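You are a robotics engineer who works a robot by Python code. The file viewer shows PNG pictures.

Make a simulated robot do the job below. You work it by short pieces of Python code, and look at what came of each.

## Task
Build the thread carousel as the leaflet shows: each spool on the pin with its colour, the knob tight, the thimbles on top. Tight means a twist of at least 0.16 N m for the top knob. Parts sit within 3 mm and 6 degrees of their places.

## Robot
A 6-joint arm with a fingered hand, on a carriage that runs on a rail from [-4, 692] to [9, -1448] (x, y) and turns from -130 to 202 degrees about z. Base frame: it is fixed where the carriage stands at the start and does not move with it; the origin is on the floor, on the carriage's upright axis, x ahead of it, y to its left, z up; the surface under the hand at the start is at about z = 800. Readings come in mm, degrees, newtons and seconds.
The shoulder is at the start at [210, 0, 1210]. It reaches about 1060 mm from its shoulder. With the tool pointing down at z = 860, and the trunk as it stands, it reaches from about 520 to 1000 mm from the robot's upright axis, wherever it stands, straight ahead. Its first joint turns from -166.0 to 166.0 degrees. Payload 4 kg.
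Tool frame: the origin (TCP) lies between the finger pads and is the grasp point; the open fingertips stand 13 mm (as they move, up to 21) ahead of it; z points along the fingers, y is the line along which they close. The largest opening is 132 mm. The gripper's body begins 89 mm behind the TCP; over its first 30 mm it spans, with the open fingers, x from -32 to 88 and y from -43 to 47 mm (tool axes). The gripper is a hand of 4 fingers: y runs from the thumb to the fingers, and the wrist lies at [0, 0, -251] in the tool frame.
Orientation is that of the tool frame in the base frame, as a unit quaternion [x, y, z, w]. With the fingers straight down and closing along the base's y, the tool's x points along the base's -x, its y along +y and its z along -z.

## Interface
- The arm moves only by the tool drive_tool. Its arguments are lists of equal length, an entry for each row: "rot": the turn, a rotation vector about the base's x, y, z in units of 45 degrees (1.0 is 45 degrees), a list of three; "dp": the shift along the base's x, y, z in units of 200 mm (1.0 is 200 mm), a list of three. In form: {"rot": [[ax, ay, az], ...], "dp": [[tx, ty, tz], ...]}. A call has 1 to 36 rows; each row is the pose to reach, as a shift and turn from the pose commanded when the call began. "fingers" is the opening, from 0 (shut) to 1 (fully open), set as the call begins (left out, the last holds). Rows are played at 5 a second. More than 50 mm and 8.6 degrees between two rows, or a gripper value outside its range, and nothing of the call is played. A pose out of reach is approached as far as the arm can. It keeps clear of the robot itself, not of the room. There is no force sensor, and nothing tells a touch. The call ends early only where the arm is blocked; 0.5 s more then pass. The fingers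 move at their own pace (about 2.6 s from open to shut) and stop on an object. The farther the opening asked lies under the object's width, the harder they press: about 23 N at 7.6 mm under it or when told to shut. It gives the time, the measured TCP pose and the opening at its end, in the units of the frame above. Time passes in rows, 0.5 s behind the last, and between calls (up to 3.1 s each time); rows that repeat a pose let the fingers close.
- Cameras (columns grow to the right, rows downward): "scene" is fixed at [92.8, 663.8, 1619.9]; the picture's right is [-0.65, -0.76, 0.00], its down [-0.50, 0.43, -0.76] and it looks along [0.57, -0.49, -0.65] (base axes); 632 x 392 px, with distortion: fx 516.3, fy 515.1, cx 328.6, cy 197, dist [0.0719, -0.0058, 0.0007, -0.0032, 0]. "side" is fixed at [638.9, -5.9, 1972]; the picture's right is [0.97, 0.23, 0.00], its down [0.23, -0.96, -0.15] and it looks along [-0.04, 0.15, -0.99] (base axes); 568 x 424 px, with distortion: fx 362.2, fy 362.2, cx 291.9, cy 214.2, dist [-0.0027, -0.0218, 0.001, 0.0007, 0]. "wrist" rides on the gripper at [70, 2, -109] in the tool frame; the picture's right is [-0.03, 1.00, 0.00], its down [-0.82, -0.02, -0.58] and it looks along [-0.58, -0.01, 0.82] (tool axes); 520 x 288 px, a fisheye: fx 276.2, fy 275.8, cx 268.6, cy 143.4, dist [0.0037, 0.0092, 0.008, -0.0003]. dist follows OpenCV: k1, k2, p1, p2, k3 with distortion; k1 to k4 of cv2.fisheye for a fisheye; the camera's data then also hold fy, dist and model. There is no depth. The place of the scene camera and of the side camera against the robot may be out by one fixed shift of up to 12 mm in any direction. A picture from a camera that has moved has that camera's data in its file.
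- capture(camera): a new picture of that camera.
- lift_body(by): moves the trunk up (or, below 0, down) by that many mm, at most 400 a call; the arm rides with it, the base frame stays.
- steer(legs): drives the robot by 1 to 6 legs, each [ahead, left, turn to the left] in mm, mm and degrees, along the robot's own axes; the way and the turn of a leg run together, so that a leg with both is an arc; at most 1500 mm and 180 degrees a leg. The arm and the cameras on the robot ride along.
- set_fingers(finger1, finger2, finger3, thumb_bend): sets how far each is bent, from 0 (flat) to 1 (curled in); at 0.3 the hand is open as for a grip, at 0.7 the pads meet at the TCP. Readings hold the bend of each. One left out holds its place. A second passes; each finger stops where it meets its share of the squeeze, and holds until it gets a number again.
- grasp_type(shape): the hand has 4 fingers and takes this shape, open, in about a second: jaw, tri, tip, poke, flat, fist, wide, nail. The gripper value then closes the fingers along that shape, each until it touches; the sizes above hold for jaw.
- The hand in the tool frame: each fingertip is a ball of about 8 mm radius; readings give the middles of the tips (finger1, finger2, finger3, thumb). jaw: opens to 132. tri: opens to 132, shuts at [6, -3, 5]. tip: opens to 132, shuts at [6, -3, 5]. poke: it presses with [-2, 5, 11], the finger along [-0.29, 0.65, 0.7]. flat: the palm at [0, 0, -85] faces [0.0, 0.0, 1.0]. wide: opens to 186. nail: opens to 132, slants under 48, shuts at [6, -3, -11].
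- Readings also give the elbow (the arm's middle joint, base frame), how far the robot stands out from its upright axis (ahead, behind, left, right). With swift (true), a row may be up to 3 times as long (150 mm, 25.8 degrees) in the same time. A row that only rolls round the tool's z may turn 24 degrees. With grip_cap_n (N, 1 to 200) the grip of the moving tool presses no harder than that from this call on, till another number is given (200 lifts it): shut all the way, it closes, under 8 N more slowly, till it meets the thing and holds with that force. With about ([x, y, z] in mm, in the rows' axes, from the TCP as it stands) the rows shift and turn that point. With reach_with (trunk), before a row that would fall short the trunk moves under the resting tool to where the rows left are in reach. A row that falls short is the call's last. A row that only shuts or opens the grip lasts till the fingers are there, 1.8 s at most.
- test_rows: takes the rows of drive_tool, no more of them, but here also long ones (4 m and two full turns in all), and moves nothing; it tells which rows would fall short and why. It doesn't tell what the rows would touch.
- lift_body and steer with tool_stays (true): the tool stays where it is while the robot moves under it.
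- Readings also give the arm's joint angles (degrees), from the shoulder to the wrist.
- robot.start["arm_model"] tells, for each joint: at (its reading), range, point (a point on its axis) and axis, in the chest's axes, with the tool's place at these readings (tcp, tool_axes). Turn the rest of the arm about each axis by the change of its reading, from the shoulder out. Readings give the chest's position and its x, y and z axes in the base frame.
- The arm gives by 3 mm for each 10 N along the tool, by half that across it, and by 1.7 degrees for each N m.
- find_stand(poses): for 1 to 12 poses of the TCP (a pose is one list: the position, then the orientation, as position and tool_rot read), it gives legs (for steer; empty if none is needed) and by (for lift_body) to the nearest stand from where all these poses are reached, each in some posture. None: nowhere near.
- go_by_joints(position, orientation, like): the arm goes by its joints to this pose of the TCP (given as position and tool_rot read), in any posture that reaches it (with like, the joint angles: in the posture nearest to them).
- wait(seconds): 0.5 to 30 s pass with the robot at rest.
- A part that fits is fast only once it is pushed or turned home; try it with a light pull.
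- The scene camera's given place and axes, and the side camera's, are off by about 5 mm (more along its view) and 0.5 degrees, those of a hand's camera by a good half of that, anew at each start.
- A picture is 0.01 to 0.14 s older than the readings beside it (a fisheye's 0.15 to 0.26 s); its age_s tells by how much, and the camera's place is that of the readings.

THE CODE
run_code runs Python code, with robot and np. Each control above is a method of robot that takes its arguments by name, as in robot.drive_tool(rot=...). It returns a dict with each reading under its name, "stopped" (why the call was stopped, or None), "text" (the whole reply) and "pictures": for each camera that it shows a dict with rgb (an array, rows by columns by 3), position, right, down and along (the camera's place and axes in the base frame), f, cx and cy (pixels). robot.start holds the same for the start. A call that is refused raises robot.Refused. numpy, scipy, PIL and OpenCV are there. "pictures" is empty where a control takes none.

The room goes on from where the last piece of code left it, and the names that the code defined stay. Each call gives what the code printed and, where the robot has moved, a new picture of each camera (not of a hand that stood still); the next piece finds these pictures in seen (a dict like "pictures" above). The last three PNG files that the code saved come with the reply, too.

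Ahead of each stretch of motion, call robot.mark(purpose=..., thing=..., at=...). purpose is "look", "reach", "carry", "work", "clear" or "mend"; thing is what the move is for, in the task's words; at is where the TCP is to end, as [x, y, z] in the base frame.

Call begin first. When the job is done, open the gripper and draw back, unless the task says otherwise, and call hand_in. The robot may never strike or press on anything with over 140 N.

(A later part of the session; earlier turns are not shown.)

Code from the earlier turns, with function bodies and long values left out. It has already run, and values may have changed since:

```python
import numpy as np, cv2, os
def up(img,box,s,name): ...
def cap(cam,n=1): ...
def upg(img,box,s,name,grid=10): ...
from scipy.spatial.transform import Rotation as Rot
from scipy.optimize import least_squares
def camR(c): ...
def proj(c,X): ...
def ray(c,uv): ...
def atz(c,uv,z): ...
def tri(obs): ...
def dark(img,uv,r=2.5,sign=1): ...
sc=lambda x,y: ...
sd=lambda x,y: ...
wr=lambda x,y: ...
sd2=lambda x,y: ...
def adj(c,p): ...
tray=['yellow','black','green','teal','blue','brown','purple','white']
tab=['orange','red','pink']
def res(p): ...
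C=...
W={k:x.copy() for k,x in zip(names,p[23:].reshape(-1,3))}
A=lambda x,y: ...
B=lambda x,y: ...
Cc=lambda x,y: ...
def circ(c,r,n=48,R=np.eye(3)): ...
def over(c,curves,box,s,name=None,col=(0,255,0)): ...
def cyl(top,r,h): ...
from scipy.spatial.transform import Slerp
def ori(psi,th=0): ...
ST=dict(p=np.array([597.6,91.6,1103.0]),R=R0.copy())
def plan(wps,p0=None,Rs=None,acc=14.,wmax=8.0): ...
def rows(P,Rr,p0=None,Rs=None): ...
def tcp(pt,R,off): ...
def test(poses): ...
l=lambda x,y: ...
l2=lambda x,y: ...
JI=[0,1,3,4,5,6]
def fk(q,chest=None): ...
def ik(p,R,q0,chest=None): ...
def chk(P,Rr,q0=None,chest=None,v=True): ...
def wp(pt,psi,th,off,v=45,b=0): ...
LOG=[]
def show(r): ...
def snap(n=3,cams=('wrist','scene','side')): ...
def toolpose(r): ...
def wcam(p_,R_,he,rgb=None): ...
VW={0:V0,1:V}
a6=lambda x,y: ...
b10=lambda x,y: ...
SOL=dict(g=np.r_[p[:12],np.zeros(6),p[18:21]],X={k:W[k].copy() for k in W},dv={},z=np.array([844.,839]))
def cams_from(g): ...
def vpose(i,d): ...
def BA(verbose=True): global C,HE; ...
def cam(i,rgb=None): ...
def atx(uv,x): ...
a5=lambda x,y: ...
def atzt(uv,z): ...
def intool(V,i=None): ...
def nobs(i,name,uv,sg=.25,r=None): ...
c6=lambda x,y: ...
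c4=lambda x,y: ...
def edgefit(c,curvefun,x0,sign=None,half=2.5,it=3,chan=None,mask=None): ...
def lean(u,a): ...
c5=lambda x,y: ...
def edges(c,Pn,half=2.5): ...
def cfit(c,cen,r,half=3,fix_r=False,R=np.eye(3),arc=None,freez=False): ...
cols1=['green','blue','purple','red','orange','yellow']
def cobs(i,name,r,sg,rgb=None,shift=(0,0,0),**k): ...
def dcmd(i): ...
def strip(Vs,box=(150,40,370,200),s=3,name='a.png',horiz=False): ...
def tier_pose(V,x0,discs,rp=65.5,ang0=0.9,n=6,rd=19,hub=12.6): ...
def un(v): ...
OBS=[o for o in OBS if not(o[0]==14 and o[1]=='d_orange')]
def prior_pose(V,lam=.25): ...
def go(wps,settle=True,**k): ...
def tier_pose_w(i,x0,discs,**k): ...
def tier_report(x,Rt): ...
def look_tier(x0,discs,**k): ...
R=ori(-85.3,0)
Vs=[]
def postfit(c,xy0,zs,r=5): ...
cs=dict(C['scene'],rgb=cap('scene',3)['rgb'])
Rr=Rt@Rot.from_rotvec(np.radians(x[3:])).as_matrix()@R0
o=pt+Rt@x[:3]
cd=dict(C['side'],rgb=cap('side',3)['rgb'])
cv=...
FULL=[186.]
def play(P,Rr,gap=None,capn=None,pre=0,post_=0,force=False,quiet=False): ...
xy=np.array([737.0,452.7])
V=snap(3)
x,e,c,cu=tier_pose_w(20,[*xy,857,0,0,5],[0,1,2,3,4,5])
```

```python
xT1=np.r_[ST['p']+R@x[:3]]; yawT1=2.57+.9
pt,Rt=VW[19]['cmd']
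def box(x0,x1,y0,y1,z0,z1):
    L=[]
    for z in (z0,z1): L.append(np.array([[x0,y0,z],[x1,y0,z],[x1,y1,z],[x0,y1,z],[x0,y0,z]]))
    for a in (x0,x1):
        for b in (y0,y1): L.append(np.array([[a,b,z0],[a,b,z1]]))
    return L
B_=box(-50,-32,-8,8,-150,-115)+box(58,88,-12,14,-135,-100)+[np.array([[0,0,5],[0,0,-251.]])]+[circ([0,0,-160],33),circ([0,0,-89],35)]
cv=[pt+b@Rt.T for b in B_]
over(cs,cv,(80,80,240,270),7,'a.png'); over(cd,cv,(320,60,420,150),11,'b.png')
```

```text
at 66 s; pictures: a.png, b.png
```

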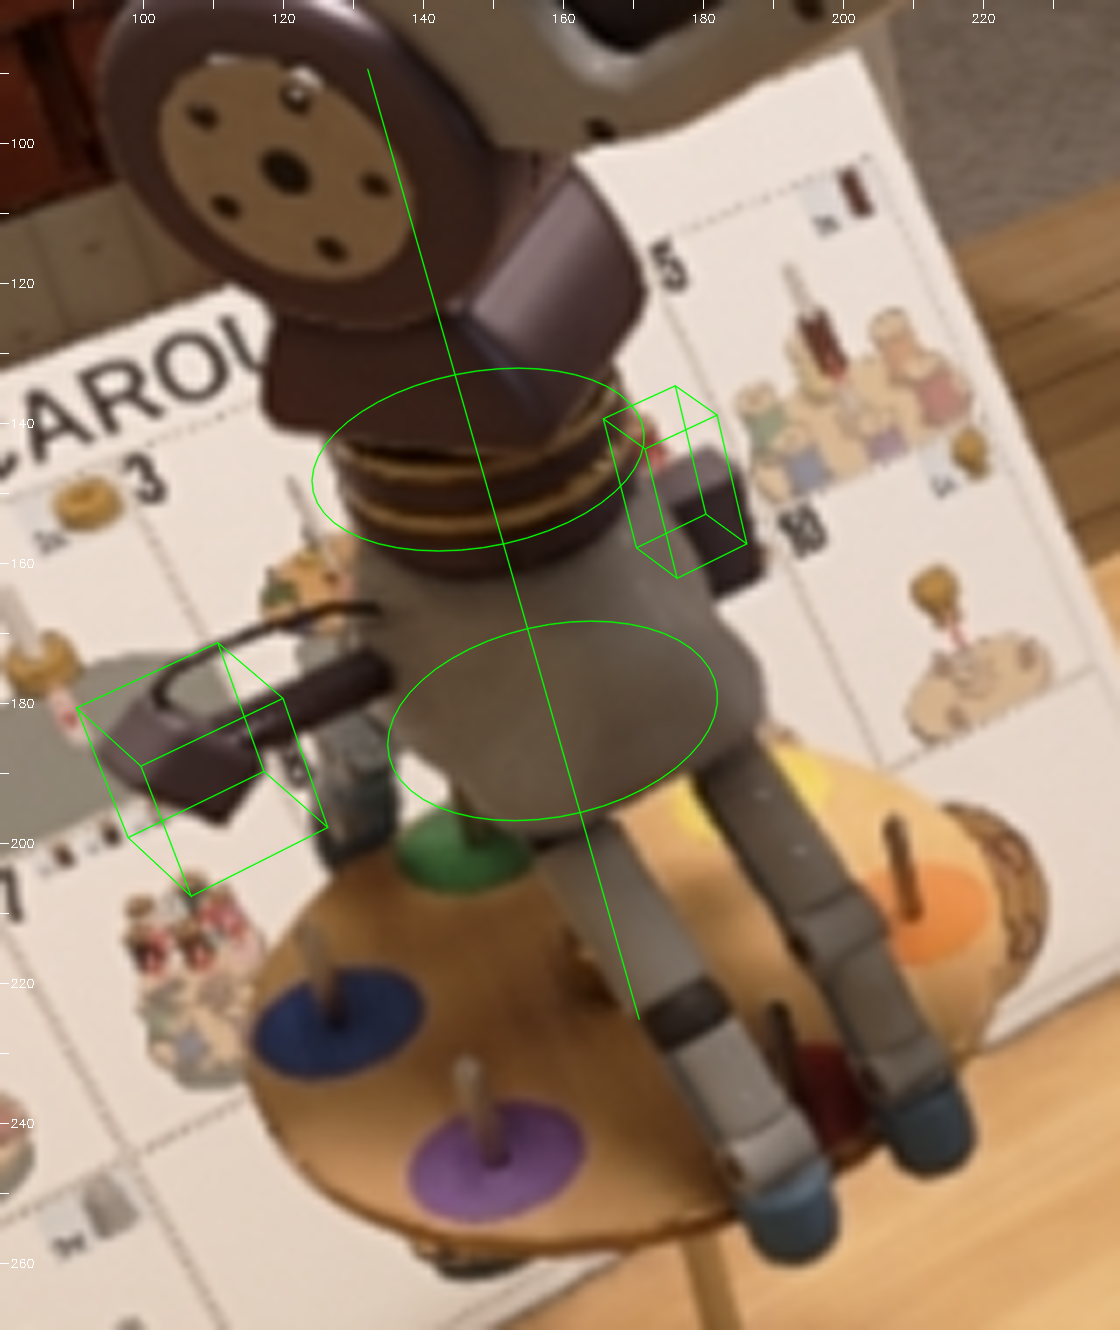

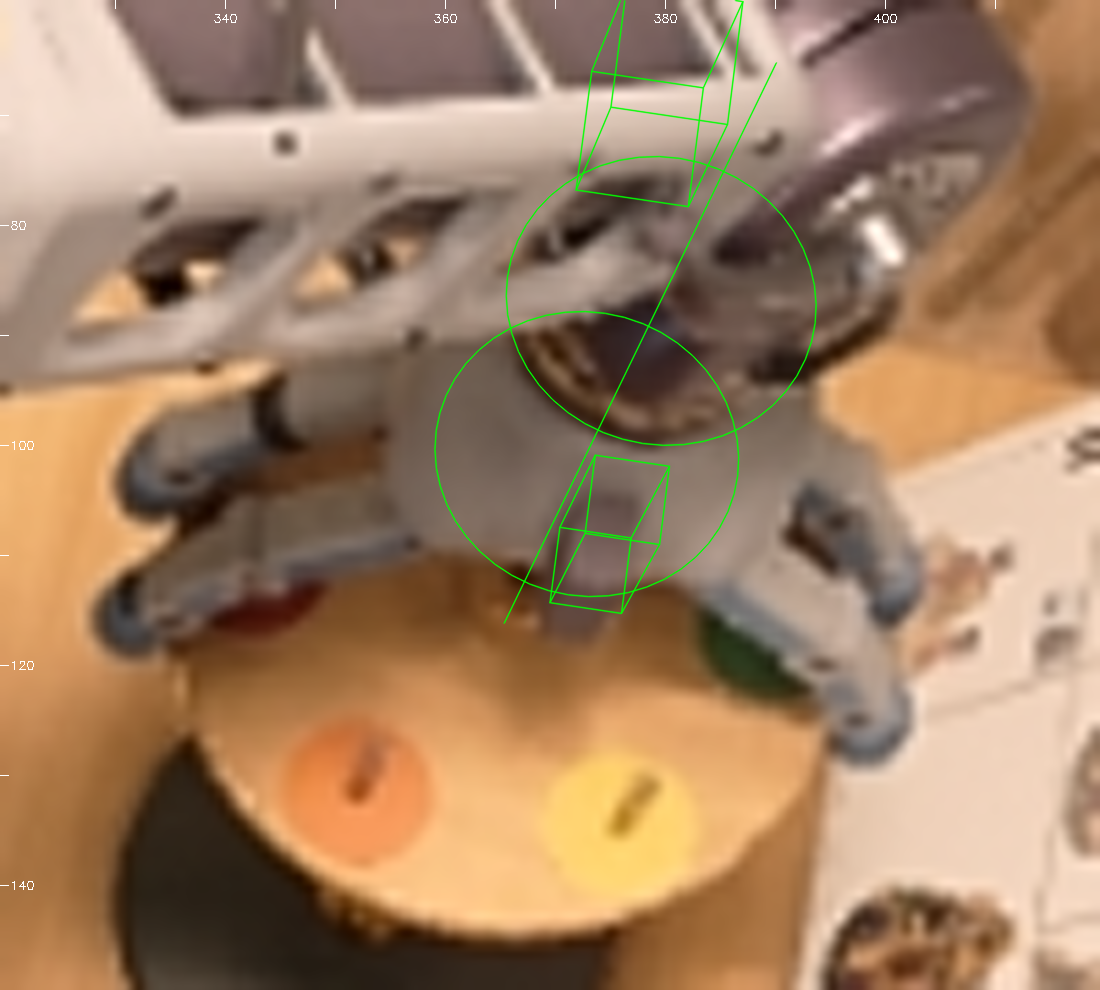

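```python
def hand_spheres(gap):
    yt=gap/2+8; G=[0,19,45,132,186]
    zt=np.interp(gap,G,[5,5,5,5,-12.5]); d=(np.interp(gap,G,[27,34.5,44.7,70.8,89.5]),np.interp(gap,G,[-7,-9.6,-12.5,-15.6,-29])); m=(np.interp(gap,G,[43,47,52.3,60,68.6]),np.interp(gap,G,[-37,-40.5,-44.7,-47,-54.8]))
    ch=np.array([(yt,zt),d,m,(36,-94)]); pts=np.vstack([np.linspace(ch[i],ch[i+1],k,endpoint=False) for i,k in enumerate([4,6,8])])
    S=[[sx*18,sy*y,z,9.5 if j<4 else 10.5] for sx in(1,-1) for sy in(1,-1) for j,(y,z) in enumerate(pts)]
    S+=[[sx*13,y,z,20] for sx in(1,-1) for y in(-27,0,28) for z in(-107,-118)]+[[0,0,-93,8]]+[[-43,0,z,8] for z in(-110,-120,-130)]+[[73,3,-119,16],[52,3,-123,8],[40,3,-123,8],[0,0,-150,33],[0,0,-172,33],[0,0,-205,45],[0,0,-251,65]]
    return np.array(S)
OBJ={}
def setobj(n,xy,z0,z1,r): OBJ[n]=(np.array(xy[:2],float),z0,z1,r)
X=SOL['X']; post=np.array([736.7,452.4])
for k in tray+tab: setobj(k,X[k],X[k][2]-42,X[k][2],16)
for k in('spA','spB'): setobj(k,X[k],X[k][2]-45,X[k][2],10.5)
for nm,o in dict(knob=[(C['scene'],Cc(137,958)),(C['side'],sd(631,332)),(cam(0),wr(702,146))],th1=[(C['scene'],Cc(630,903)),(C['side'],sd(456,522)),(cam(0),wr(487,48))],th2=[(C['scene'],Cc(786,582)),(C['side'],sd(502,805)),(cam(0),wr(312,171))],th3=[(C['scene'],Cc(1213,392)),(C['side'],sd(385,1136)),(cam(0),wr(125,178))]).items():
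    W[nm]=tri(o)[0]; print(nm,W[nm]); setobj(nm,W[nm],800,W[nm][2]+(8 if nm=='knob' else 2),16 if nm=='knob' else 9)
setobj('post',post,820,1011,5); setobj('T1',post,832,840.5,86); setobj('T1hub',post,840,856.5,13)
setobj('T2',[921,-178],815,858,67); setobj('T3',X['T3'],815,841,51)
def pinxy(k): a=np.radians(yawT1+60*cols1.index(k)); return post+65.3*np.array([np.cos(a),np.sin(a)])
for k in cols1: setobj('pin_'+k,pinxy(k),840,874,2.5)
def clear(P,Rr,gap,held=None,skip=(),n=4,top=3):
    P=np.vstack([ST['p'],P]) if False else np.array(P); best={}
    gaps=np.broadcast_to(gap,len(P)); tt=np.linspace(0,len(P)-1,max((len(P)-1)*n+1,1))
    Ri=Slerp(np.arange(len(P)),Rot.from_matrix(np.array(Rr)))(tt).as_matrix() if len(P)>1 else np.array(Rr)
    for t,R_ in zip(tt,Ri):
        p_=np.array([np.interp(t,np.arange(len(P)),P[:,k]) for k in range(3)]); S=hand_spheres(np.interp(t,np.arange(len(P)),gaps))
        if held is not None: S=np.vstack([S,held])
        c=p_+S[:,:3]@R_.T
        for k,(xy,z0,z1,r) in OBJ.items():
            if k in skip: continue
            dr=np.maximum(np.linalg.norm(c[:,:2]-xy,axis=1)-r,0); dz=np.maximum(np.maximum(c[:,2]-z1,z0-c[:,2]),0); d=(np.hypot(dr,dz)-S[:,3]).min()
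            if d<best.get(k,(1e9,))[0]: best[k]=(round(d,1),round(t,1))
        m=(c[:,1]>150)&(c[:,2]<1110)
        if m.any():
            d=(((880-0.042*(c[m,1]-205))+0.583*(c[m,2]-805)-c[m,0])*.864-S[m,3]).min()
            if d<best.get('leaflet',(1e9,))[0]: best['leaflet']=(round(d,1),round(t,1))
    return sorted([(float(v[0]),k,float(v[1])) for k,v in best.items()])[:top]
def held_cyl(x,z0,z1,r):
    return np.array([[x+(r-2)*np.cos(a),(r-2)*np.sin(a),z,2] for a in np.arange(0,6.28,.52) for z in(z0+2,(z0+z1)/2,z1-2)])
HS=held_cyl(0,-5,37,16)
sav=dict(OBJ)
order=['green','blue','purple','red','orange','yellow']
for k in order:
    al=yawT1+60*cols1.index(k); out=[]
    for dpsi in(-40,-30,-20,-10,0,10,20,30,40):
        R_=ori(al-180+dpsi); out.append((dpsi,clear([np.r_[pinxy(k),877.5]],[R_],28,skip=('pin_'+k,'T1',k),top=1)[0][:2]))
    print(k,round(al-180),out); setobj(k,pinxy(k),840,882.5,16)
OBJ.update(sav)
for k in order+['pink','teal','white','black','brown']:
    print(k,[(ps,clear([X[k]-[0,0,5]],[ori(ps)],34,skip=(k,),top=1)[0][0]) for ps in range(-180,0,20)])
```

```text
knob [632.97  47.4  832.16]
th1 [576.78 -52.32 827.17]
th2 [ 626.11 -165.43  826.61]
th3 [ 610.17 -313.62  818.16]
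green -177 [(-40, (14.6, 'post')), (-30, (18.8, 'post')), (-20, (15.9, 'post')), (-10, (11.1, 'post')), (0, (9.3, 'post')), (10, (11.1, 'post')), (20, (15.9, 'post')), (30, (18.9, 'post')), (40, (14.9, 'post'))]
blue -117 [(-40, (1.9, 'green')), (-30, (7.1, 'green')), (-20, (1.9, 'green')), (-10, (-1.0, 'green')), (0, (-1.0, 'green')), (10, (1.7, 'green')), (20, (6.7, 'green')), (30, (13.1, 'green')), (40, (14.9, 'post'))]
purple -57 [(-40, (1.9, 'blue')), (-30, (7.1, 'blue')), (-20, (1.9, 'blue')), (-10, (-1.0, 'blue')), (0, (-1.0, 'blue')), (10, (1.7, 'blue')), (20, (6.7, 'blue')), (30, (13.1, 'blue')), (40, (14.9, 'post'))]
red 3 [(-40, (1.9, 'purple')), (-30, (7.1, 'purple')), (-20, (1.9, 'purple')), (-10, (-1.0, 'purple')), (0, (-1.0, 'purple')), (10, (1.7, 'purple')), (20, (6.7, 'purple')), (30, (13.1, 'purple')), (40, (14.9, 'post'))]
orange 63 [(-40, (1.9, 'red')), (-30, (7.1, 'red')), (-20, (1.9, 'red')), (-10, (-1.0, 'red')), (0, (-1.0, 'red')), (10, (1.7, 'red')), (20, (6.7, 'red')), (30, (13.1, 'red')), (40, (14.9, 'post'))]
yellow 123 [(-40, (1.9, 'orange')), (-30, (7.1, 'orange')), (-20, (1.9, 'orange')), (-10, (-1.0, 'orange')), (0, (-1.0, 'green')), (10, (-1.0, 'green')), (20, (1.9, 'green')), (30, (7.1, 'green')), (40, (1.9, 'green'))]
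green [(-180, -2.2), (-160, 2.8), (-140, -2.9), (-120, 2.3), (-100, 14.2), (-80, 16.2), (-60, 19.1), (-40, 10.3), (-20, -0.9)]
blue [(-180, 1.7), (-160, 5.4), (-140, 17.8), (-120, 27.6), (-100, 27.2), (-80, 17.2), (-60, 5.1), (-40, 1.8), (-20, 9.3)]
purple [(-180, 16.0), (-160, 6.1), (-140, -5.5), (-120, -8.7), (-100, 0.0), (-80, -8.7), (-60, -5.7), (-40, 6.0), (-20, 15.9)]
red [(-180, 13.4), (-160, 23.4), (-140, 15.9), (-120, 5.7), (-100, -3.3), (-80, -2.8), (-60, -0.9), (-40, -4.0), (-20, 2.6)]
orange [(-180, 67.6), (-160, 62.7), (-140, 57.7), (-120, 53.5), (-100, 53.8), (-80, 54.6), (-60, 53.1), (-40, 56.3), (-20, 61.5)]
yellow [(-180, 37.0), (-160, 39.0), (-140, 29.9), (-120, 28.8), (-100, 32.8), (-80, 28.2), (-60, 32.5), (-40, 36.6), (-20, 41.5)]
pink [(-180, 13.4), (-160, 23.4), (-140, 15.9), (-120, 5.7), (-100, -3.6), (-80, -3.0), (-60, -1.1), (-40, -4.1), (-20, 2.4)]
teal [(-180, 1.7), (-160, 5.5), (-140, 17.8), (-120, 27.6), (-100, 27.2), (-80, 17.2), (-60, 5.1), (-40, 1.8), (-20, 9.3)]
white [(-180, 18.5), (-160, 13.6), (-140, 4.1), (-120, -0.6), (-100, 0.5), (-80, 1.8), (-60, -0.7), (-40, 2.1), (-20, 10.7)]
black [(-180, -2.2), (-160, 2.8), (-140, -3.0), (-120, 2.3), (-100, 14.2), (-80, 20.5), (-60, 20.2), (-40, 10.3), (-20, -0.9)]
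brown [(-180, 3.6), (-160, 3.1), (-140, 0.4), (-120, 6.0), (-100, 15.5), (-80, 22.7), (-60, 14.8), (-40, 5.3), (-20, 0.4)]
at 66 s; pictures: none, as the robot has not moved
```

```python
def ease(P,Rr,p0=None,R0_=None):
    p_prev=P[-2] if len(P)>1 else ST['p']; R_prev=Rr[-2] if len(P)>1 else ST['R']
    Rm=Slerp([0,1],Rot.from_matrix(np.array([R_prev,Rr[-1]])))([.9])[0].as_matrix()
    return np.vstack([P[:-1],p_prev+(P[-1]-p_prev)*.9,P[-1]]),np.array(list(Rr[:-1])+[Rm,Rr[-1]])
def gapseq(g0,g1,n,rate=9.):
    return np.array([g0+np.sign(g1-g0)*min(abs(g1-g0),max(0,i-1)*rate) for i in range(n)])
def safe_go(wps,g0,gap=None,held=None,skip=(),settle=True,minc=3,dry=False,**k):
    P,Rr=plan(wps)
    if settle: P,Rr=ease(P,Rr)
    cl=clear(np.vstack([ST['p'],P]),[ST['R']]+list(Rr),gapseq(g0,g0 if gap is None else gap,len(P)+1),held,skip); print('clear',cl)
    if dry: chk(P,Rr); return
    if cl[0][0]<minc: raise RuntimeError('too close')
    return play(P,Rr,gap=gap,**k)
k='green'; R=ori(-100); g=X[k]-[0,0,5]
robot.mark(purpose='reach',thing='green spool',at=g.round().tolist())
safe_go([(np.array([722,360,985]),ST['R'],45,60),(g+[20,50,110],R,45,70),(g+[0,0,32],R,30,0)],186,gap=34,skip=(k,),minc=-1)
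V=snap(3); VW[21]=V
def spoolfit(V,top,r=16,half=3):
    c=dict(wcam(np.zeros(3),np.eye(3),HE),rgb=V['wrist']['rgb'])
    a=cfit(c,top,r,half=half,freez=True); b=cfit(c,a[0],3.2,half=2); return a,b,c
pt,Rt=V['cmd']; tp=Rt.T@(X[k]-pt); a,b,c=spoolfit(V,tp); print(tp,a,b)
over(c,[circ(a[0],16),circ(b[0],b[1]),circ(a[0]+[0,0,42],16),circ(a[0]+[0,0,3],16),circ(a[0]+[0,0,20],14)],(160,20,360,180),6,'a.png')
```

```text
clear [(5.5, 'post', 0.0), (23.0, 'black', 18.8), (39.0, 'th1', 19.0)]
n 19 ok min [-40.  29.  74.  -0.  -3.  -7.] max [ 17.  57. 143.   0.  49.  36.] step [6. 5. 8. 0. 4. 5.] end [ 17.  41. 142.  -0.  -3.  -7.]
t 70.1 stop None pos [524.5, -94.7, 873.8] cmd [524.4 -93.9 873.4] rot [0.765, 0.644, 0.001, 0.001] gap 35.1 q [16.9, 41.3, 0.0, 142.2, -2.6, -3.7, -4.5] chest [210.9, -0.6, 1211.2]
  tips [[17.8, 24.1, 5.7], [-18.0, 24.9, 5.3], [-18.5, -25.3, 5.0], [17.9, -24.9, 6.2]] bend [0.6, 0.6, 0.6, 0.59]
[ 0.  0. 27.] (array([-0.99,  0.79, 31.14]), 16, np.float64(0.11502804737895503), np.float64(1.0)) (array([-1.09,  0.79, 31.14]), np.float64(3.5108868199565184), np.float64(0.06879244478992208), np.float64(1.0))
at 70 s; pictures: scene, wrist, side, a.png
```

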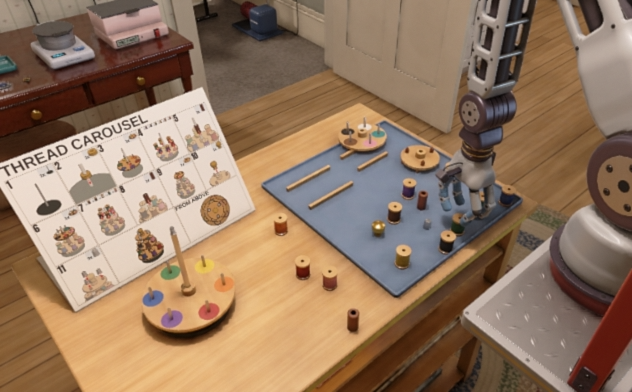

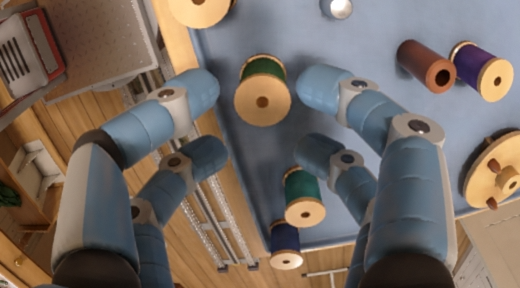

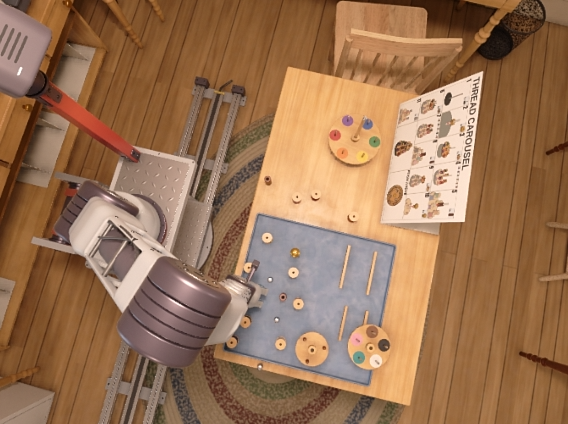

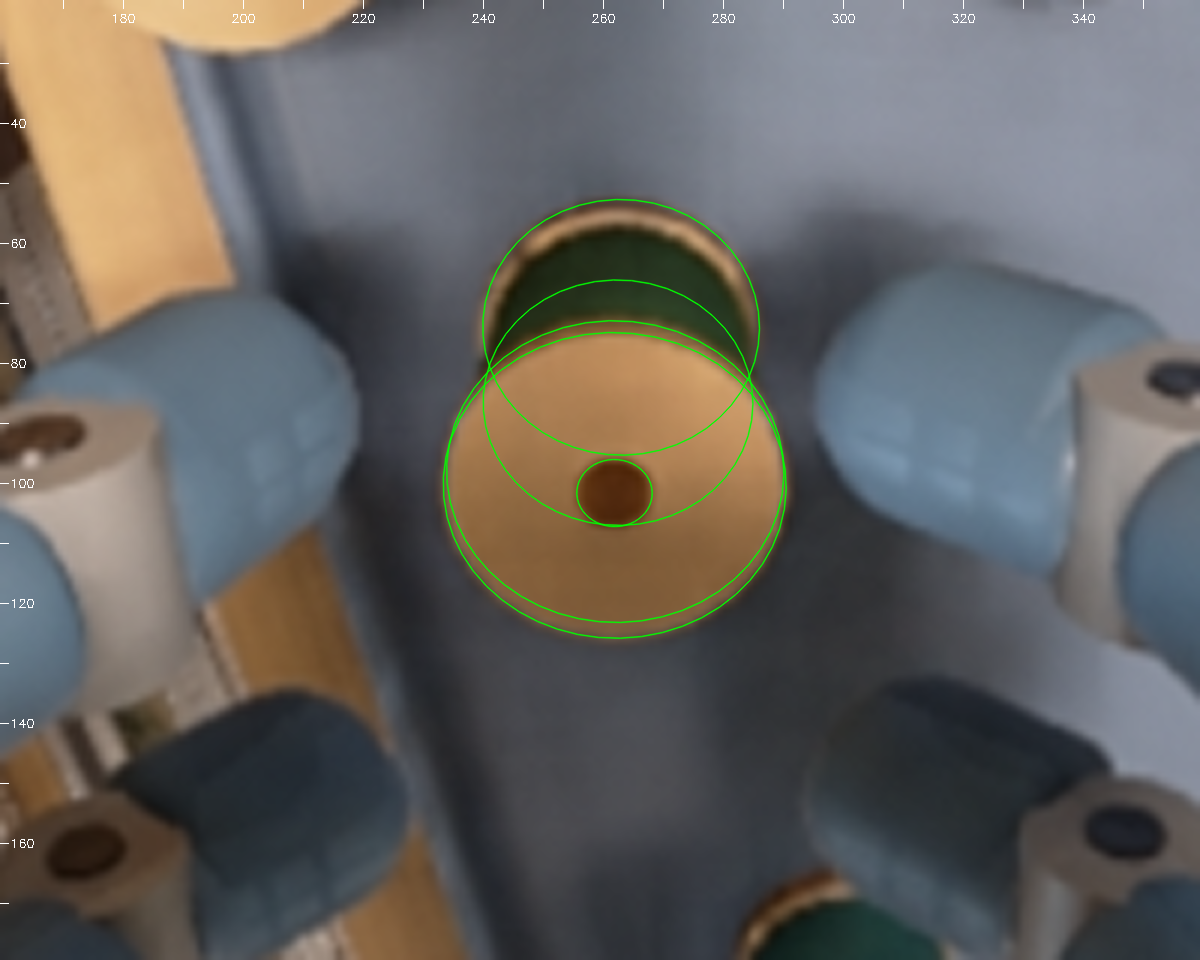

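```python
a=cfit(c,[1,.8,27.4],15.6); print(a)
g=ST['p']+R@np.array([a[0][0],a[0][1],32.3])
go([(g,R,16,0)],settle=False)
play([g]*4,[R]*4,gap=0,capn=4)
Va=snap(3,('wrist',))
a,b,c=spoolfit(Va,[0,0,-5],15.6); print(a,b)
robot.mark(purpose='carry',thing='green spool',at=[*pinxy(k).round().tolist(),877])
go([(g+[0,0,20],R,10,0)])
Vb=snap(3)
a,b,c=spoolfit(Vb,a[0],15.6); print(a,b)
strip([Va,Vb],box=(160,30,360,200),s=4,horiz=True)
upg(Vb['scene']['rgb'],(420,170,510,260),10,'b.png')
```

```text
(array([ 0.9 ,  0.92, 27.4 ]), np.float64(15.580003788214313), np.float64(0.11259595239774517), np.float64(1.0))
n 3 ok min [ 16.  43. 140.  -0.  -7.  -7.] max [ 17.  47. 142.  -0.  -5.  -6.] step [0. 3. 1. 3. 2. 2.] end [ 16.  47. 140.  -0.  -7.  -6.]
t 71.2 stop None pos [522.8, -93.3, 841.9] cmd [525.5 -93.2 841.1] rot [0.765, 0.644, 0.001, 0.001] gap 35.1 q [16.6, 46.9, 0.0, 140.7, -0.9, -7.8, -6.0] chest [210.9, -0.6, 1211.3]
  tips [[17.8, 24.1, 5.7], [-18.0, 24.9, 5.3], [-18.5, -25.3, 5.0], [17.9, -24.9, 6.2]] bend [0.6, 0.6, 0.6, 0.59]
n 4 ok min [ 16.  47. 140.  -0.  -7.  -6.] max [ 16.  47. 140.  -0.  -7.  -6.] step [0. 0. 0. 1. 0. 0.] end [ 16.  47. 140.  -0.  -7.  -6.]
t 73.6 stop None pos [522.9, -93.3, 841.7] cmd [525.5 -93.2 841.1] rot [0.765, 0.644, 0.001, 0.001] gap 7.6 q [16.6, 47.0, 0.0, 140.7, -0.9, -7.8, -6.0] chest [210.9, -0.6, 1211.2]
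  tips [[18.2, 10.0, 5.1], [-17.4, 9.8, 4.5], [-17.8, -10.7, 5.4], [19.3, -9.6, 5.7]] bend [0.69, 0.69, 0.68, 0.68]
(array([ 0.4 , -0.13, -7.47]), 15.6, np.float64(0.117436297667849), np.float64(1.0)) (array([ 0.42, -0.16, -7.47]), np.float64(3.4775935077771063), np.float64(0.1989248743934835), np.float64(1.0))
n 4 ok min [ 16.  43. 141.  -0.  -7.  -6.] max [ 16.  46. 141.  -0.  -5.  -6.] step [0. 1. 0. 1. 1. 0.] end [ 16.  43. 141.  -0.  -5.  -6.]
t 74.6 stop None pos [525.7, -93.0, 859.1] cmd [525.5 -93.2 861.1] rot [0.765, 0.644, 0.001, 0.001] gap 7.6 q [16.5, 43.6, 0.0, 141.5, -1.3, -5.3, -5.5] chest [210.9, -0.6, 1211.2]
  tips [[18.2, 10.0, 5.1], [-17.9, 9.8, 4.6], [-17.8, -10.7, 5.4], [19.3, -9.6, 5.7]] bend [0.69, 0.69, 0.68, 0.68]
(array([ 0.4 , -0.12, -7.51]), 15.6, np.float64(0.12533562278258634), np.float64(1.0)) (array([ 0.44, -0.16, -7.51]), np.float64(3.4745046377272075), np.float64(0.19972782090910474), np.float64(1.0))
at 75 s; pictures: scene, wrist, side, a.png, b.png
```

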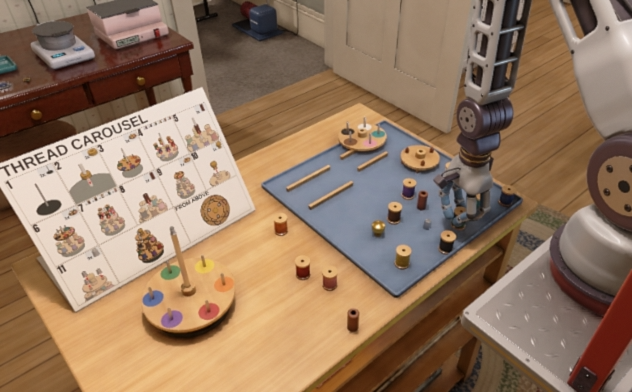

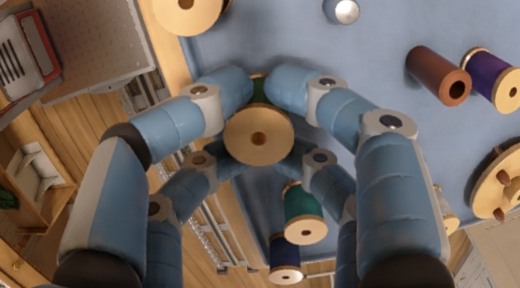

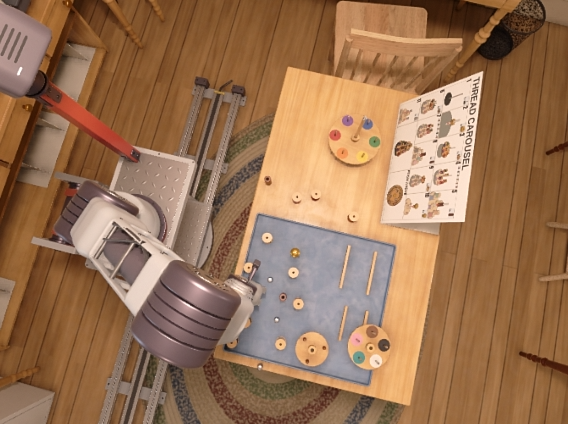

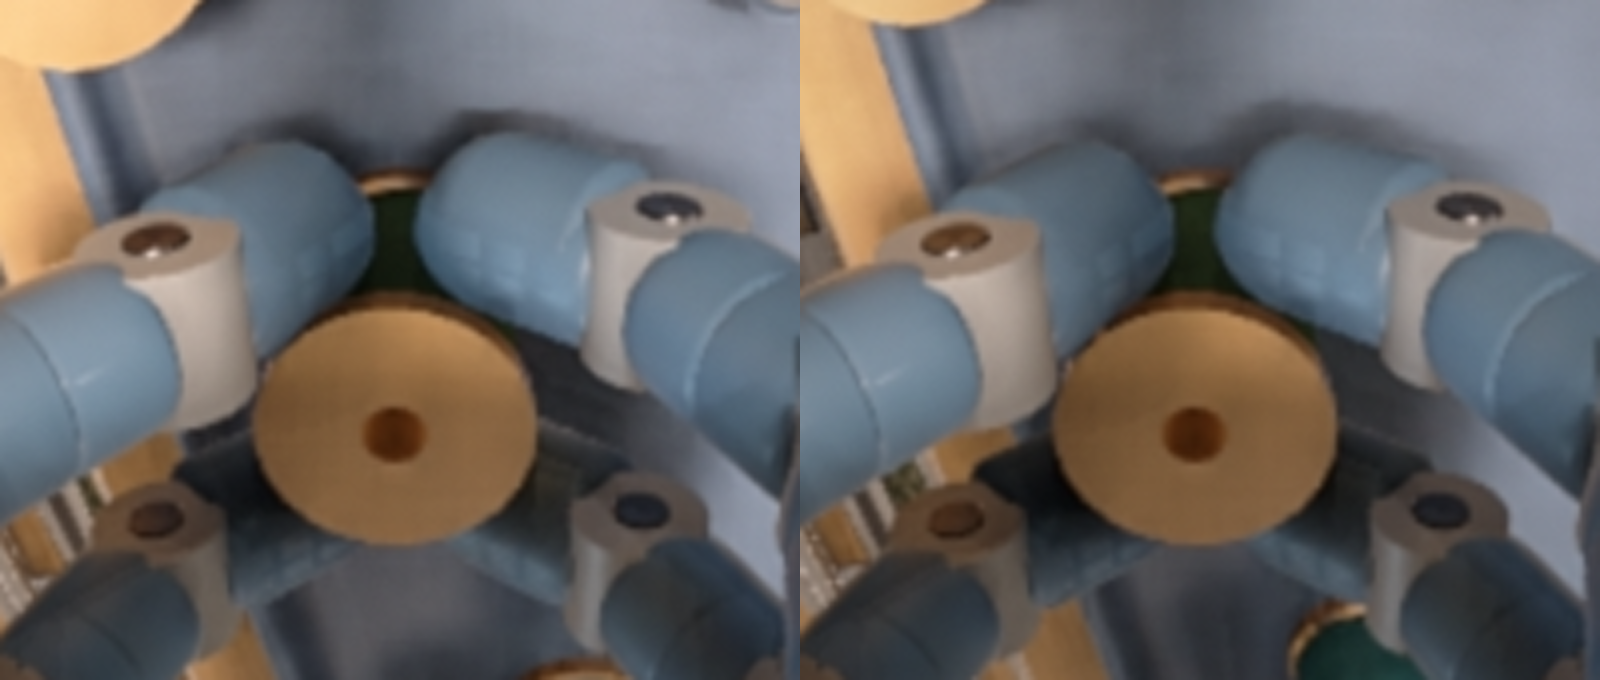

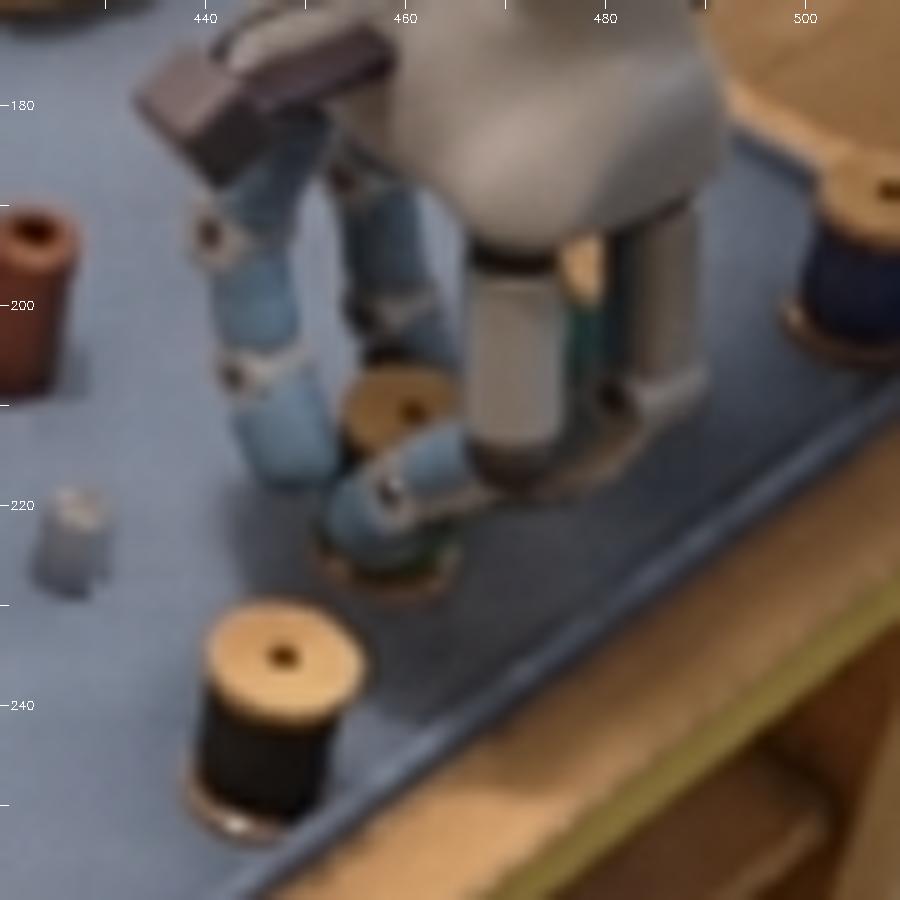

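```python
VW[22]=Va; VW[23]=Vb
def auto_obs(i,names,rr=3.4,sg=.25):
    c=cam(i)
    for k_ in names:
        uv=proj(c,X[k_])[0]
        if not(5<uv[0]<515 and 5<uv[1]<283): continue
        d=np.linalg.norm(X[k_]-c['position']); rp=(5.4 if k_.startswith(('sp','T')) else rr)/d*276
        u2=dark(c['rgb'],dark(c['rgb'],uv,rp+1.5),rp+1.2); print(i,k_,uv.round(1),(u2-uv).round(2))
        if np.linalg.norm(u2-uv)<7: OBS.append((i,k_,u2,sg))
auto_obs(21,['green','teal','blue','purple','spB']); auto_obs(22,['teal','blue','purple','spB','black']); auto_obs(23,['teal','blue','purple','spB','black']); auto_obs(20,['pink','red','orange'])
BA(); X=SOL['X']
for i,k_ in [(21,'green'),(21,'teal'),(22,'teal'),(22,'purple'),(23,'black'),(23,'teal'),(0,'brown')]:
    print(i,k_,cfit(cam(i),X[k_],15.8,half=2))
print(X['green'])
```

```text
21 green [260.  102.5] [ 1.89 -0.39]
21 teal [303.9 215.1] [ 1.17 -0.64]
21 blue [285.1 261.5] [ 0.49 -0.09]
21 purple [496.2  81. ] [ 0.93 -0.2 ]
21 spB [440.8  77.7] [ 1.48 -0.55]
22 teal [307.8 251.6] [1.56 1.54]
22 spB [472.5 106.1] [ 4.61 -0.07]
22 black [175.1   9.7] [-0.44 -2.14]
23 teal [304.1 229.6] [1.57 2.73]
23 blue [284.6 274. ] [0.64 3.02]
23 purple [507.3  91.2] [5.3  0.44]
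23 spB [451.  89.] [5.81 0.14]
20 pink [150.1 237.9] [-0.29  0.25]
20 red [188.  231.9] [0.11 0.25]
20 orange [291.1 255.2] [0.29 0.53]
cost 40.33367967236905 n 323 HE [-1.92  4.25  1.78 -0.18  0.02 -0.1 ] sd [0.32 0.21 0.81 0.07 0.07 0.06] z [847.15 841.57] [0.82 0.74] t [  8.79  44.66 -11.81  52.3  -43.87]
g [ 0.49 -0.22  4.36  0.1   0.29 -0.1  -1.66 -0.5  -3.51  0.1  -0.17  0.1  -1.92  4.25  1.78 -0.18  0.02 -0.1  -2.62 -1.62  1.4 ]
 view 0 [ 0.12  0.36  0.15  0.02 -0.   -0.03] vs cmd [0.33 0.28 0.26]
 view 1 [ 0.3  -0.07 -0.12 -0.04  0.01 -0.02] vs cmd [-0.6   1.06  1.92]
 view 2 [-0.12 -0.    0.91 -0.05 -0.01  0.04] vs cmd [-0.62  0.69  2.52]
 view 4 [ 0.21  0.33 -0.23  0.08 -0.03  0.  ] vs cmd [-1.26 -1.52 -0.11]
 view 5 [-0.01  0.12  0.03  0.    0.    0.  ] vs cmd [ 0.09 -0.66  2.79]
 view 9 [-0.28 -0.2  -0.23  0.   -0.   -0.  ] vs cmd [-0.26 -0.41  1.53]
 view 11 [ 0.51  0.14 -0.06 -0.    0.01 -0.01] vs cmd [-0.16  1.38  1.75]
 view 14 [-0.28 -0.24  0.78  0.   -0.01 -0.01] vs cmd [-0.14 -0.55  2.84]
 view 20 [-0.09 -0.17 -0.07  0.01  0.02  0.01] vs cmd [0.   0.02 0.17]
 view 21 [-0.07  0.53  1.13 -0.03 -0.02  0.05] vs cmd [-0.07  0.1   1.38]
 view 22 [-0.09 -0.13 -0.76  0.01  0.02 -0.03] vs cmd [-0.89 -0.42 -0.68]
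 view 23 [-0.13 -0.68 -2.41  0.06  0.03  0.01] vs cmd [-0.04 -1.   -2.97]
21 green (array([525.4 , -93.56, 847.15]), np.float64(15.538707630476262), np.float64(0.11076117004540162), np.float64(1.0))
21 teal (array([ 537.62, -191.58,  847.16]), np.float64(15.587345425620109), np.float64(0.08699816869572691), np.float64(1.0))
22 teal (array([ 537.58, -191.98,  847.16]), np.float64(15.714220548693271), np.float64(0.08590831328014095), np.float64(1.0))
22 purple (array([ 680.1 , -101.65,  847.16]), np.float64(15.407031872169505), np.float64(0.0794111411724374), np.float64(0.18556701030927836))
23 black (array([506.94, -31.83, 847.14]), np.float64(15.591131514275338), np.float64(0.08548452567262561), np.float64(0.4948453608247423))
23 teal (array([ 537.64, -191.91,  847.16]), np.float64(15.644305937139253), np.float64(0.08131472373149898), np.float64(1.0))
0 brown (array([643.2 , -13.78, 847.12]), np.float64(15.75809336825143), np.float64(0.13388585396801383), np.float64(1.0))
[525.29 -93.88 847.15]
at 75 s; pictures: none, as the robot has not moved
```

```python
a_=Vs[2]['wrist']['rgb'].astype(np.float32).mean(2); b_=Vs[3]['wrist']['rgb'].astype(np.float32).mean(2)
for nm,(x0,y0,x1,y1) in dict(dowel=(195,258,310,288),sp=(0,160,28,280)).items():
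    wm=np.eye(2,3,dtype=np.float32); cc,wm=cv2.findTransformECC(a_[y0:y1,x0:x1],b_[y0:y1,x0:x1],wm,cv2.MOTION_TRANSLATION); print(nm,round(cc,3),wm[:,2])
# tier yaw now, from the side camera
def tier_fixed(cams,xy,z,yaw,js,n=6,rp=65.3,rd=19):
    def curves(x): return [circ([x[0]+rp*np.cos(np.radians(x[2]+360/n*j)),x[1]+rp*np.sin(np.radians(x[2]+360/n*j)),z],rd,60) for j in js]
    x=np.r_[xy,yaw]
    for h in(2.5,1.8):
        E=[[edges(c,cu,h) for cu in curves(x)] for c in cams]
        s=least_squares(lambda y:np.concatenate([((proj(c,cu)-tg)*N).sum(1)[ok] for c,e in zip(cams,E) for cu,(tg,N,ok) in zip(curves(y),e)]),x,loss='cauchy',f_scale=.2); x=s.x
    return x
for v in (VW[21],Vb):
    print(tier_fixed([cam('side',v['side']['rgb'])],post,841,yawT1,range(6)),tier_fixed([cam('scene',v['scene']['rgb'])],post,841,yawT1,range(6)))
print(tier_pose_w(20,[*post,857,0,0,2.5],[0,1,2,3,4,5])[0])
yawT1=tier_fixed([cam('side',Vb['side']['rgb']),cam('scene',Vb['scene']['rgb'])],post,841,yawT1,range(6))[2]; print(yawT1)
for k_ in cols1: setobj('pin_'+k_,pinxy(k_),840,874,2.5)
HS=held_cyl(0,-7,35,15.6)
k='green'; al=yawT1+60*cols1.index(k); R=ori(al-180+33); ur=np.array([np.cos(np.radians(al)),np.sin(np.radians(al)),0])
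hov=np.r_[pinxy(k),918]
safe_go([(ST['p']+[25,8,50],ST['R'],35,30),(np.array([815,330,950]),R,45,80),(hov+ur*6+[0,0,24],R,30,16),(hov,R,14,0)],5,held=HS,skip=(k,))
V=snap(3); VW[24]=V
```

```text
dowel 0.989 [-0.08 -0.27]
sp 0.998 [ 0.6  -0.06]
[735.93 452.47   3.7 ] [736.89 451.88   3.63]
[735.99 452.47   3.78] [736.88 451.88   3.64]
[ -0.94  -0.38  75.55   0.17  -0.16 -87.92]
3.7002497300492916
clear [(13.6, 'pin_green', 21.0), (16.5, 'post', 17.0), (19.0, 'black', 0.0)]
n 21 ok min [-38.  35.  54.  -0.  -3.  -6.] max [ 16.  68. 141.   0.  60.  91.] step [ 6.  4.  9.  1.  5. 10.] end [-38.  68.  54.   0.  58.  91.]
t 79.0 stop None pos [800.9, 455.4, 917.8] cmd [801.9 456.6 918. ] rot [0.95, 0.314, -0.001, 0.0] gap 7.2 q [-37.7, 67.5, 0.0, 54.6, 0.0, 58.0, 91.1] chest [210.9, -0.6, 1211.2]
  tips [[18.2, 10.0, 5.1], [-18.2, 10.7, 4.6], [-17.8, -10.7, 5.4], [18.5, -9.8, 4.2]] bend [0.69, 0.69, 0.68, 0.68]
at 79 s; pictures: scene, wrist, side
```

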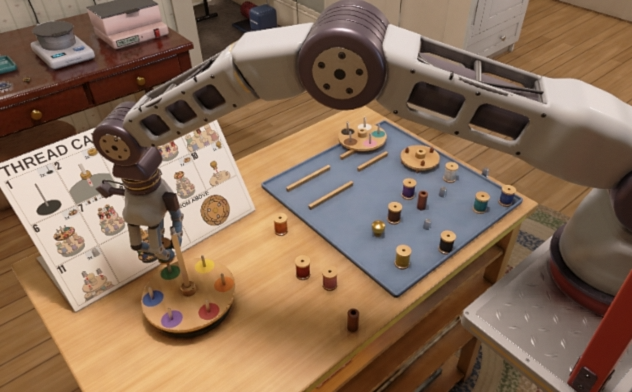

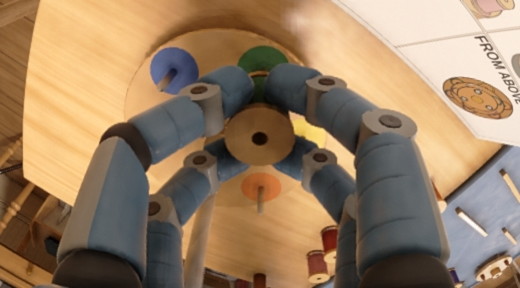

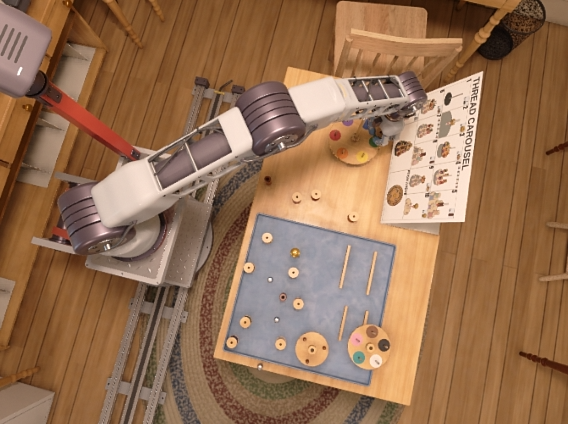

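```python
def visible(c,Pw,S,objs=()):
    """S: spheres in the same frame as camera c"""
    o=c['position']; D=Pw-o; L=np.linalg.norm(D,axis=1); D=D/L[:,None]; v=np.ones(len(Pw),bool)
    t=(S[:,:3]-o)@D.T; d2=((S[:,:3]-o)**2).sum(1)[:,None]-t**2
    v&=~((d2<(S[:,3:4]+2.0)**2)&(t>0)&(t<L)).any(0)
    for xy,z0,z1,r in objs:
        for z in np.linspace(z0+1,z1,max(int((z1-z0)/4),2)):
            tt=(z-o[2])/D[:,2]; Q=o[:2]+D[:,:2]*tt[:,None]; v&=~((np.linalg.norm(Q-xy,axis=1)<r+1.5)&(tt>0)&(tt<L-.5))
    return v
def solid(x,z0,z1,r): return np.array([[x,0,z,r] for z in np.linspace(z0+r*.45,z1-r*.45,6)])
def fit_tier(V,gap,cen,yaw,n,rp,rd,held=None,occ=(),name=None,hubz=16,box=(100,0,420,240)):
    """fits the tier (plate top centre, yaw) in command coordinates of view V"""
    pt,Rt=V['cmd']; c=wcam(pt,Rt,HE,V['wrist']['rgb']); S=hand_spheres(gap)[:72]
    if held is not None: S=np.vstack([S,held])
    S=np.c_[pt+S[:,:3]@Rt.T,S[:,3]]; objs=[OBJ[k] for k in occ]
    def curves(x):
        Rr=Rot.from_rotvec(np.radians([x[4],x[5],0])).as_matrix()
        return np.array([circ(x[:3]+Rr@[rp*np.cos(np.radians(x[3]+360/n*j)),rp*np.sin(np.radians(x[3]+360/n*j)),0],rd,72,Rr) for j in range(n)])
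    x=np.r_[cen,yaw,0,0]; x0=x.copy()
    for h in(6,4,2.5,1.8):
        cu=curves(x); E=[edges(c,u,h) for u in cu]; ok=np.array([e[2]&visible(c,u,S,objs) for e,u in zip(E,cu)]); tg=np.array([e[0] for e in E])[ok]; N=np.array([e[1] for e in E])[ok]
        s=least_squares(lambda y:np.r_[((proj(c,curves(y)[ok])-tg)*N).sum(1),y[4:]/.25,(y[:3]-x0[:3])/10],x,loss='cauchy',f_scale=.35); x=s.x
    print('  tier',x,'pts',ok.sum(1),'res',np.median(np.abs(s.fun)).round(2))
    return x,c,[u[None] for u in curves(x)[ok][::2]]
def held_spool(V):
    c=dict(wcam(np.zeros(3),np.eye(3),HE),rgb=V['wrist']['rgb'])
    a=cfit(c,[0.2,0,-6.5],15.55,half=5,freez=True); top=a[0]
    # near edge of the bottom flange, seen between the near fingertips
    return top,a[2],c
def place_meas(V,k,cen,yaw,cols,rp,rd,occ,name='a.png'):
    n=len(cols); x,c,pts=fit_tier(V,5,cen,yaw,n,rp,rd,solid(0,-7,35,16),occ)
    a=np.radians(x[3]+360/n*cols.index(k)); pin=x[:3]+[rp*np.cos(a),rp*np.sin(a),0]
    top,e,cT_=held_spool(V); pt,Rt=V['cmd']; tw=pt+Rt@top
    print('  spool top (tool)',top,round(e,2),' pin',pin,' corr',(pin-tw)[:2])
    cv=pts+[circ(tw,15.55),circ(tw-[0,0,41.5],15.55),circ(tw-[0,0,38.5],15.55)]
    over(c,cv,(100,0,420,240),4,name)
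    return x,pin,tw,top
occ=['post','T1hub']+['pin_'+k_ for k_ in cols1]
xt,pin,tw,top=place_meas(V,'green',[*post,841],yawT1,cols1,65.3,19,occ)
c=wcam(*V['cmd'],HE,V['wrist']['rgb']); over(c,[circ(tw-[0,0,41.5],15.55),circ(tw-[0,0,38.5],15.55),circ(tw-[0,0,38.5],14),circ(pin,19)],(230,35,290,110),14,'b.png')
```

```text
tier [736.69 451.6  839.99   3.77   0.06  -0.04] pts [30 44  0  0 66  3] res 0.1
  spool top (tool) [-0.48  0.29 -6.62] 0.15  pin [801.85 455.9  839.99]  corr [ 0.19 -0.2 ]
at 79 s; pictures: a.png, b.png
```

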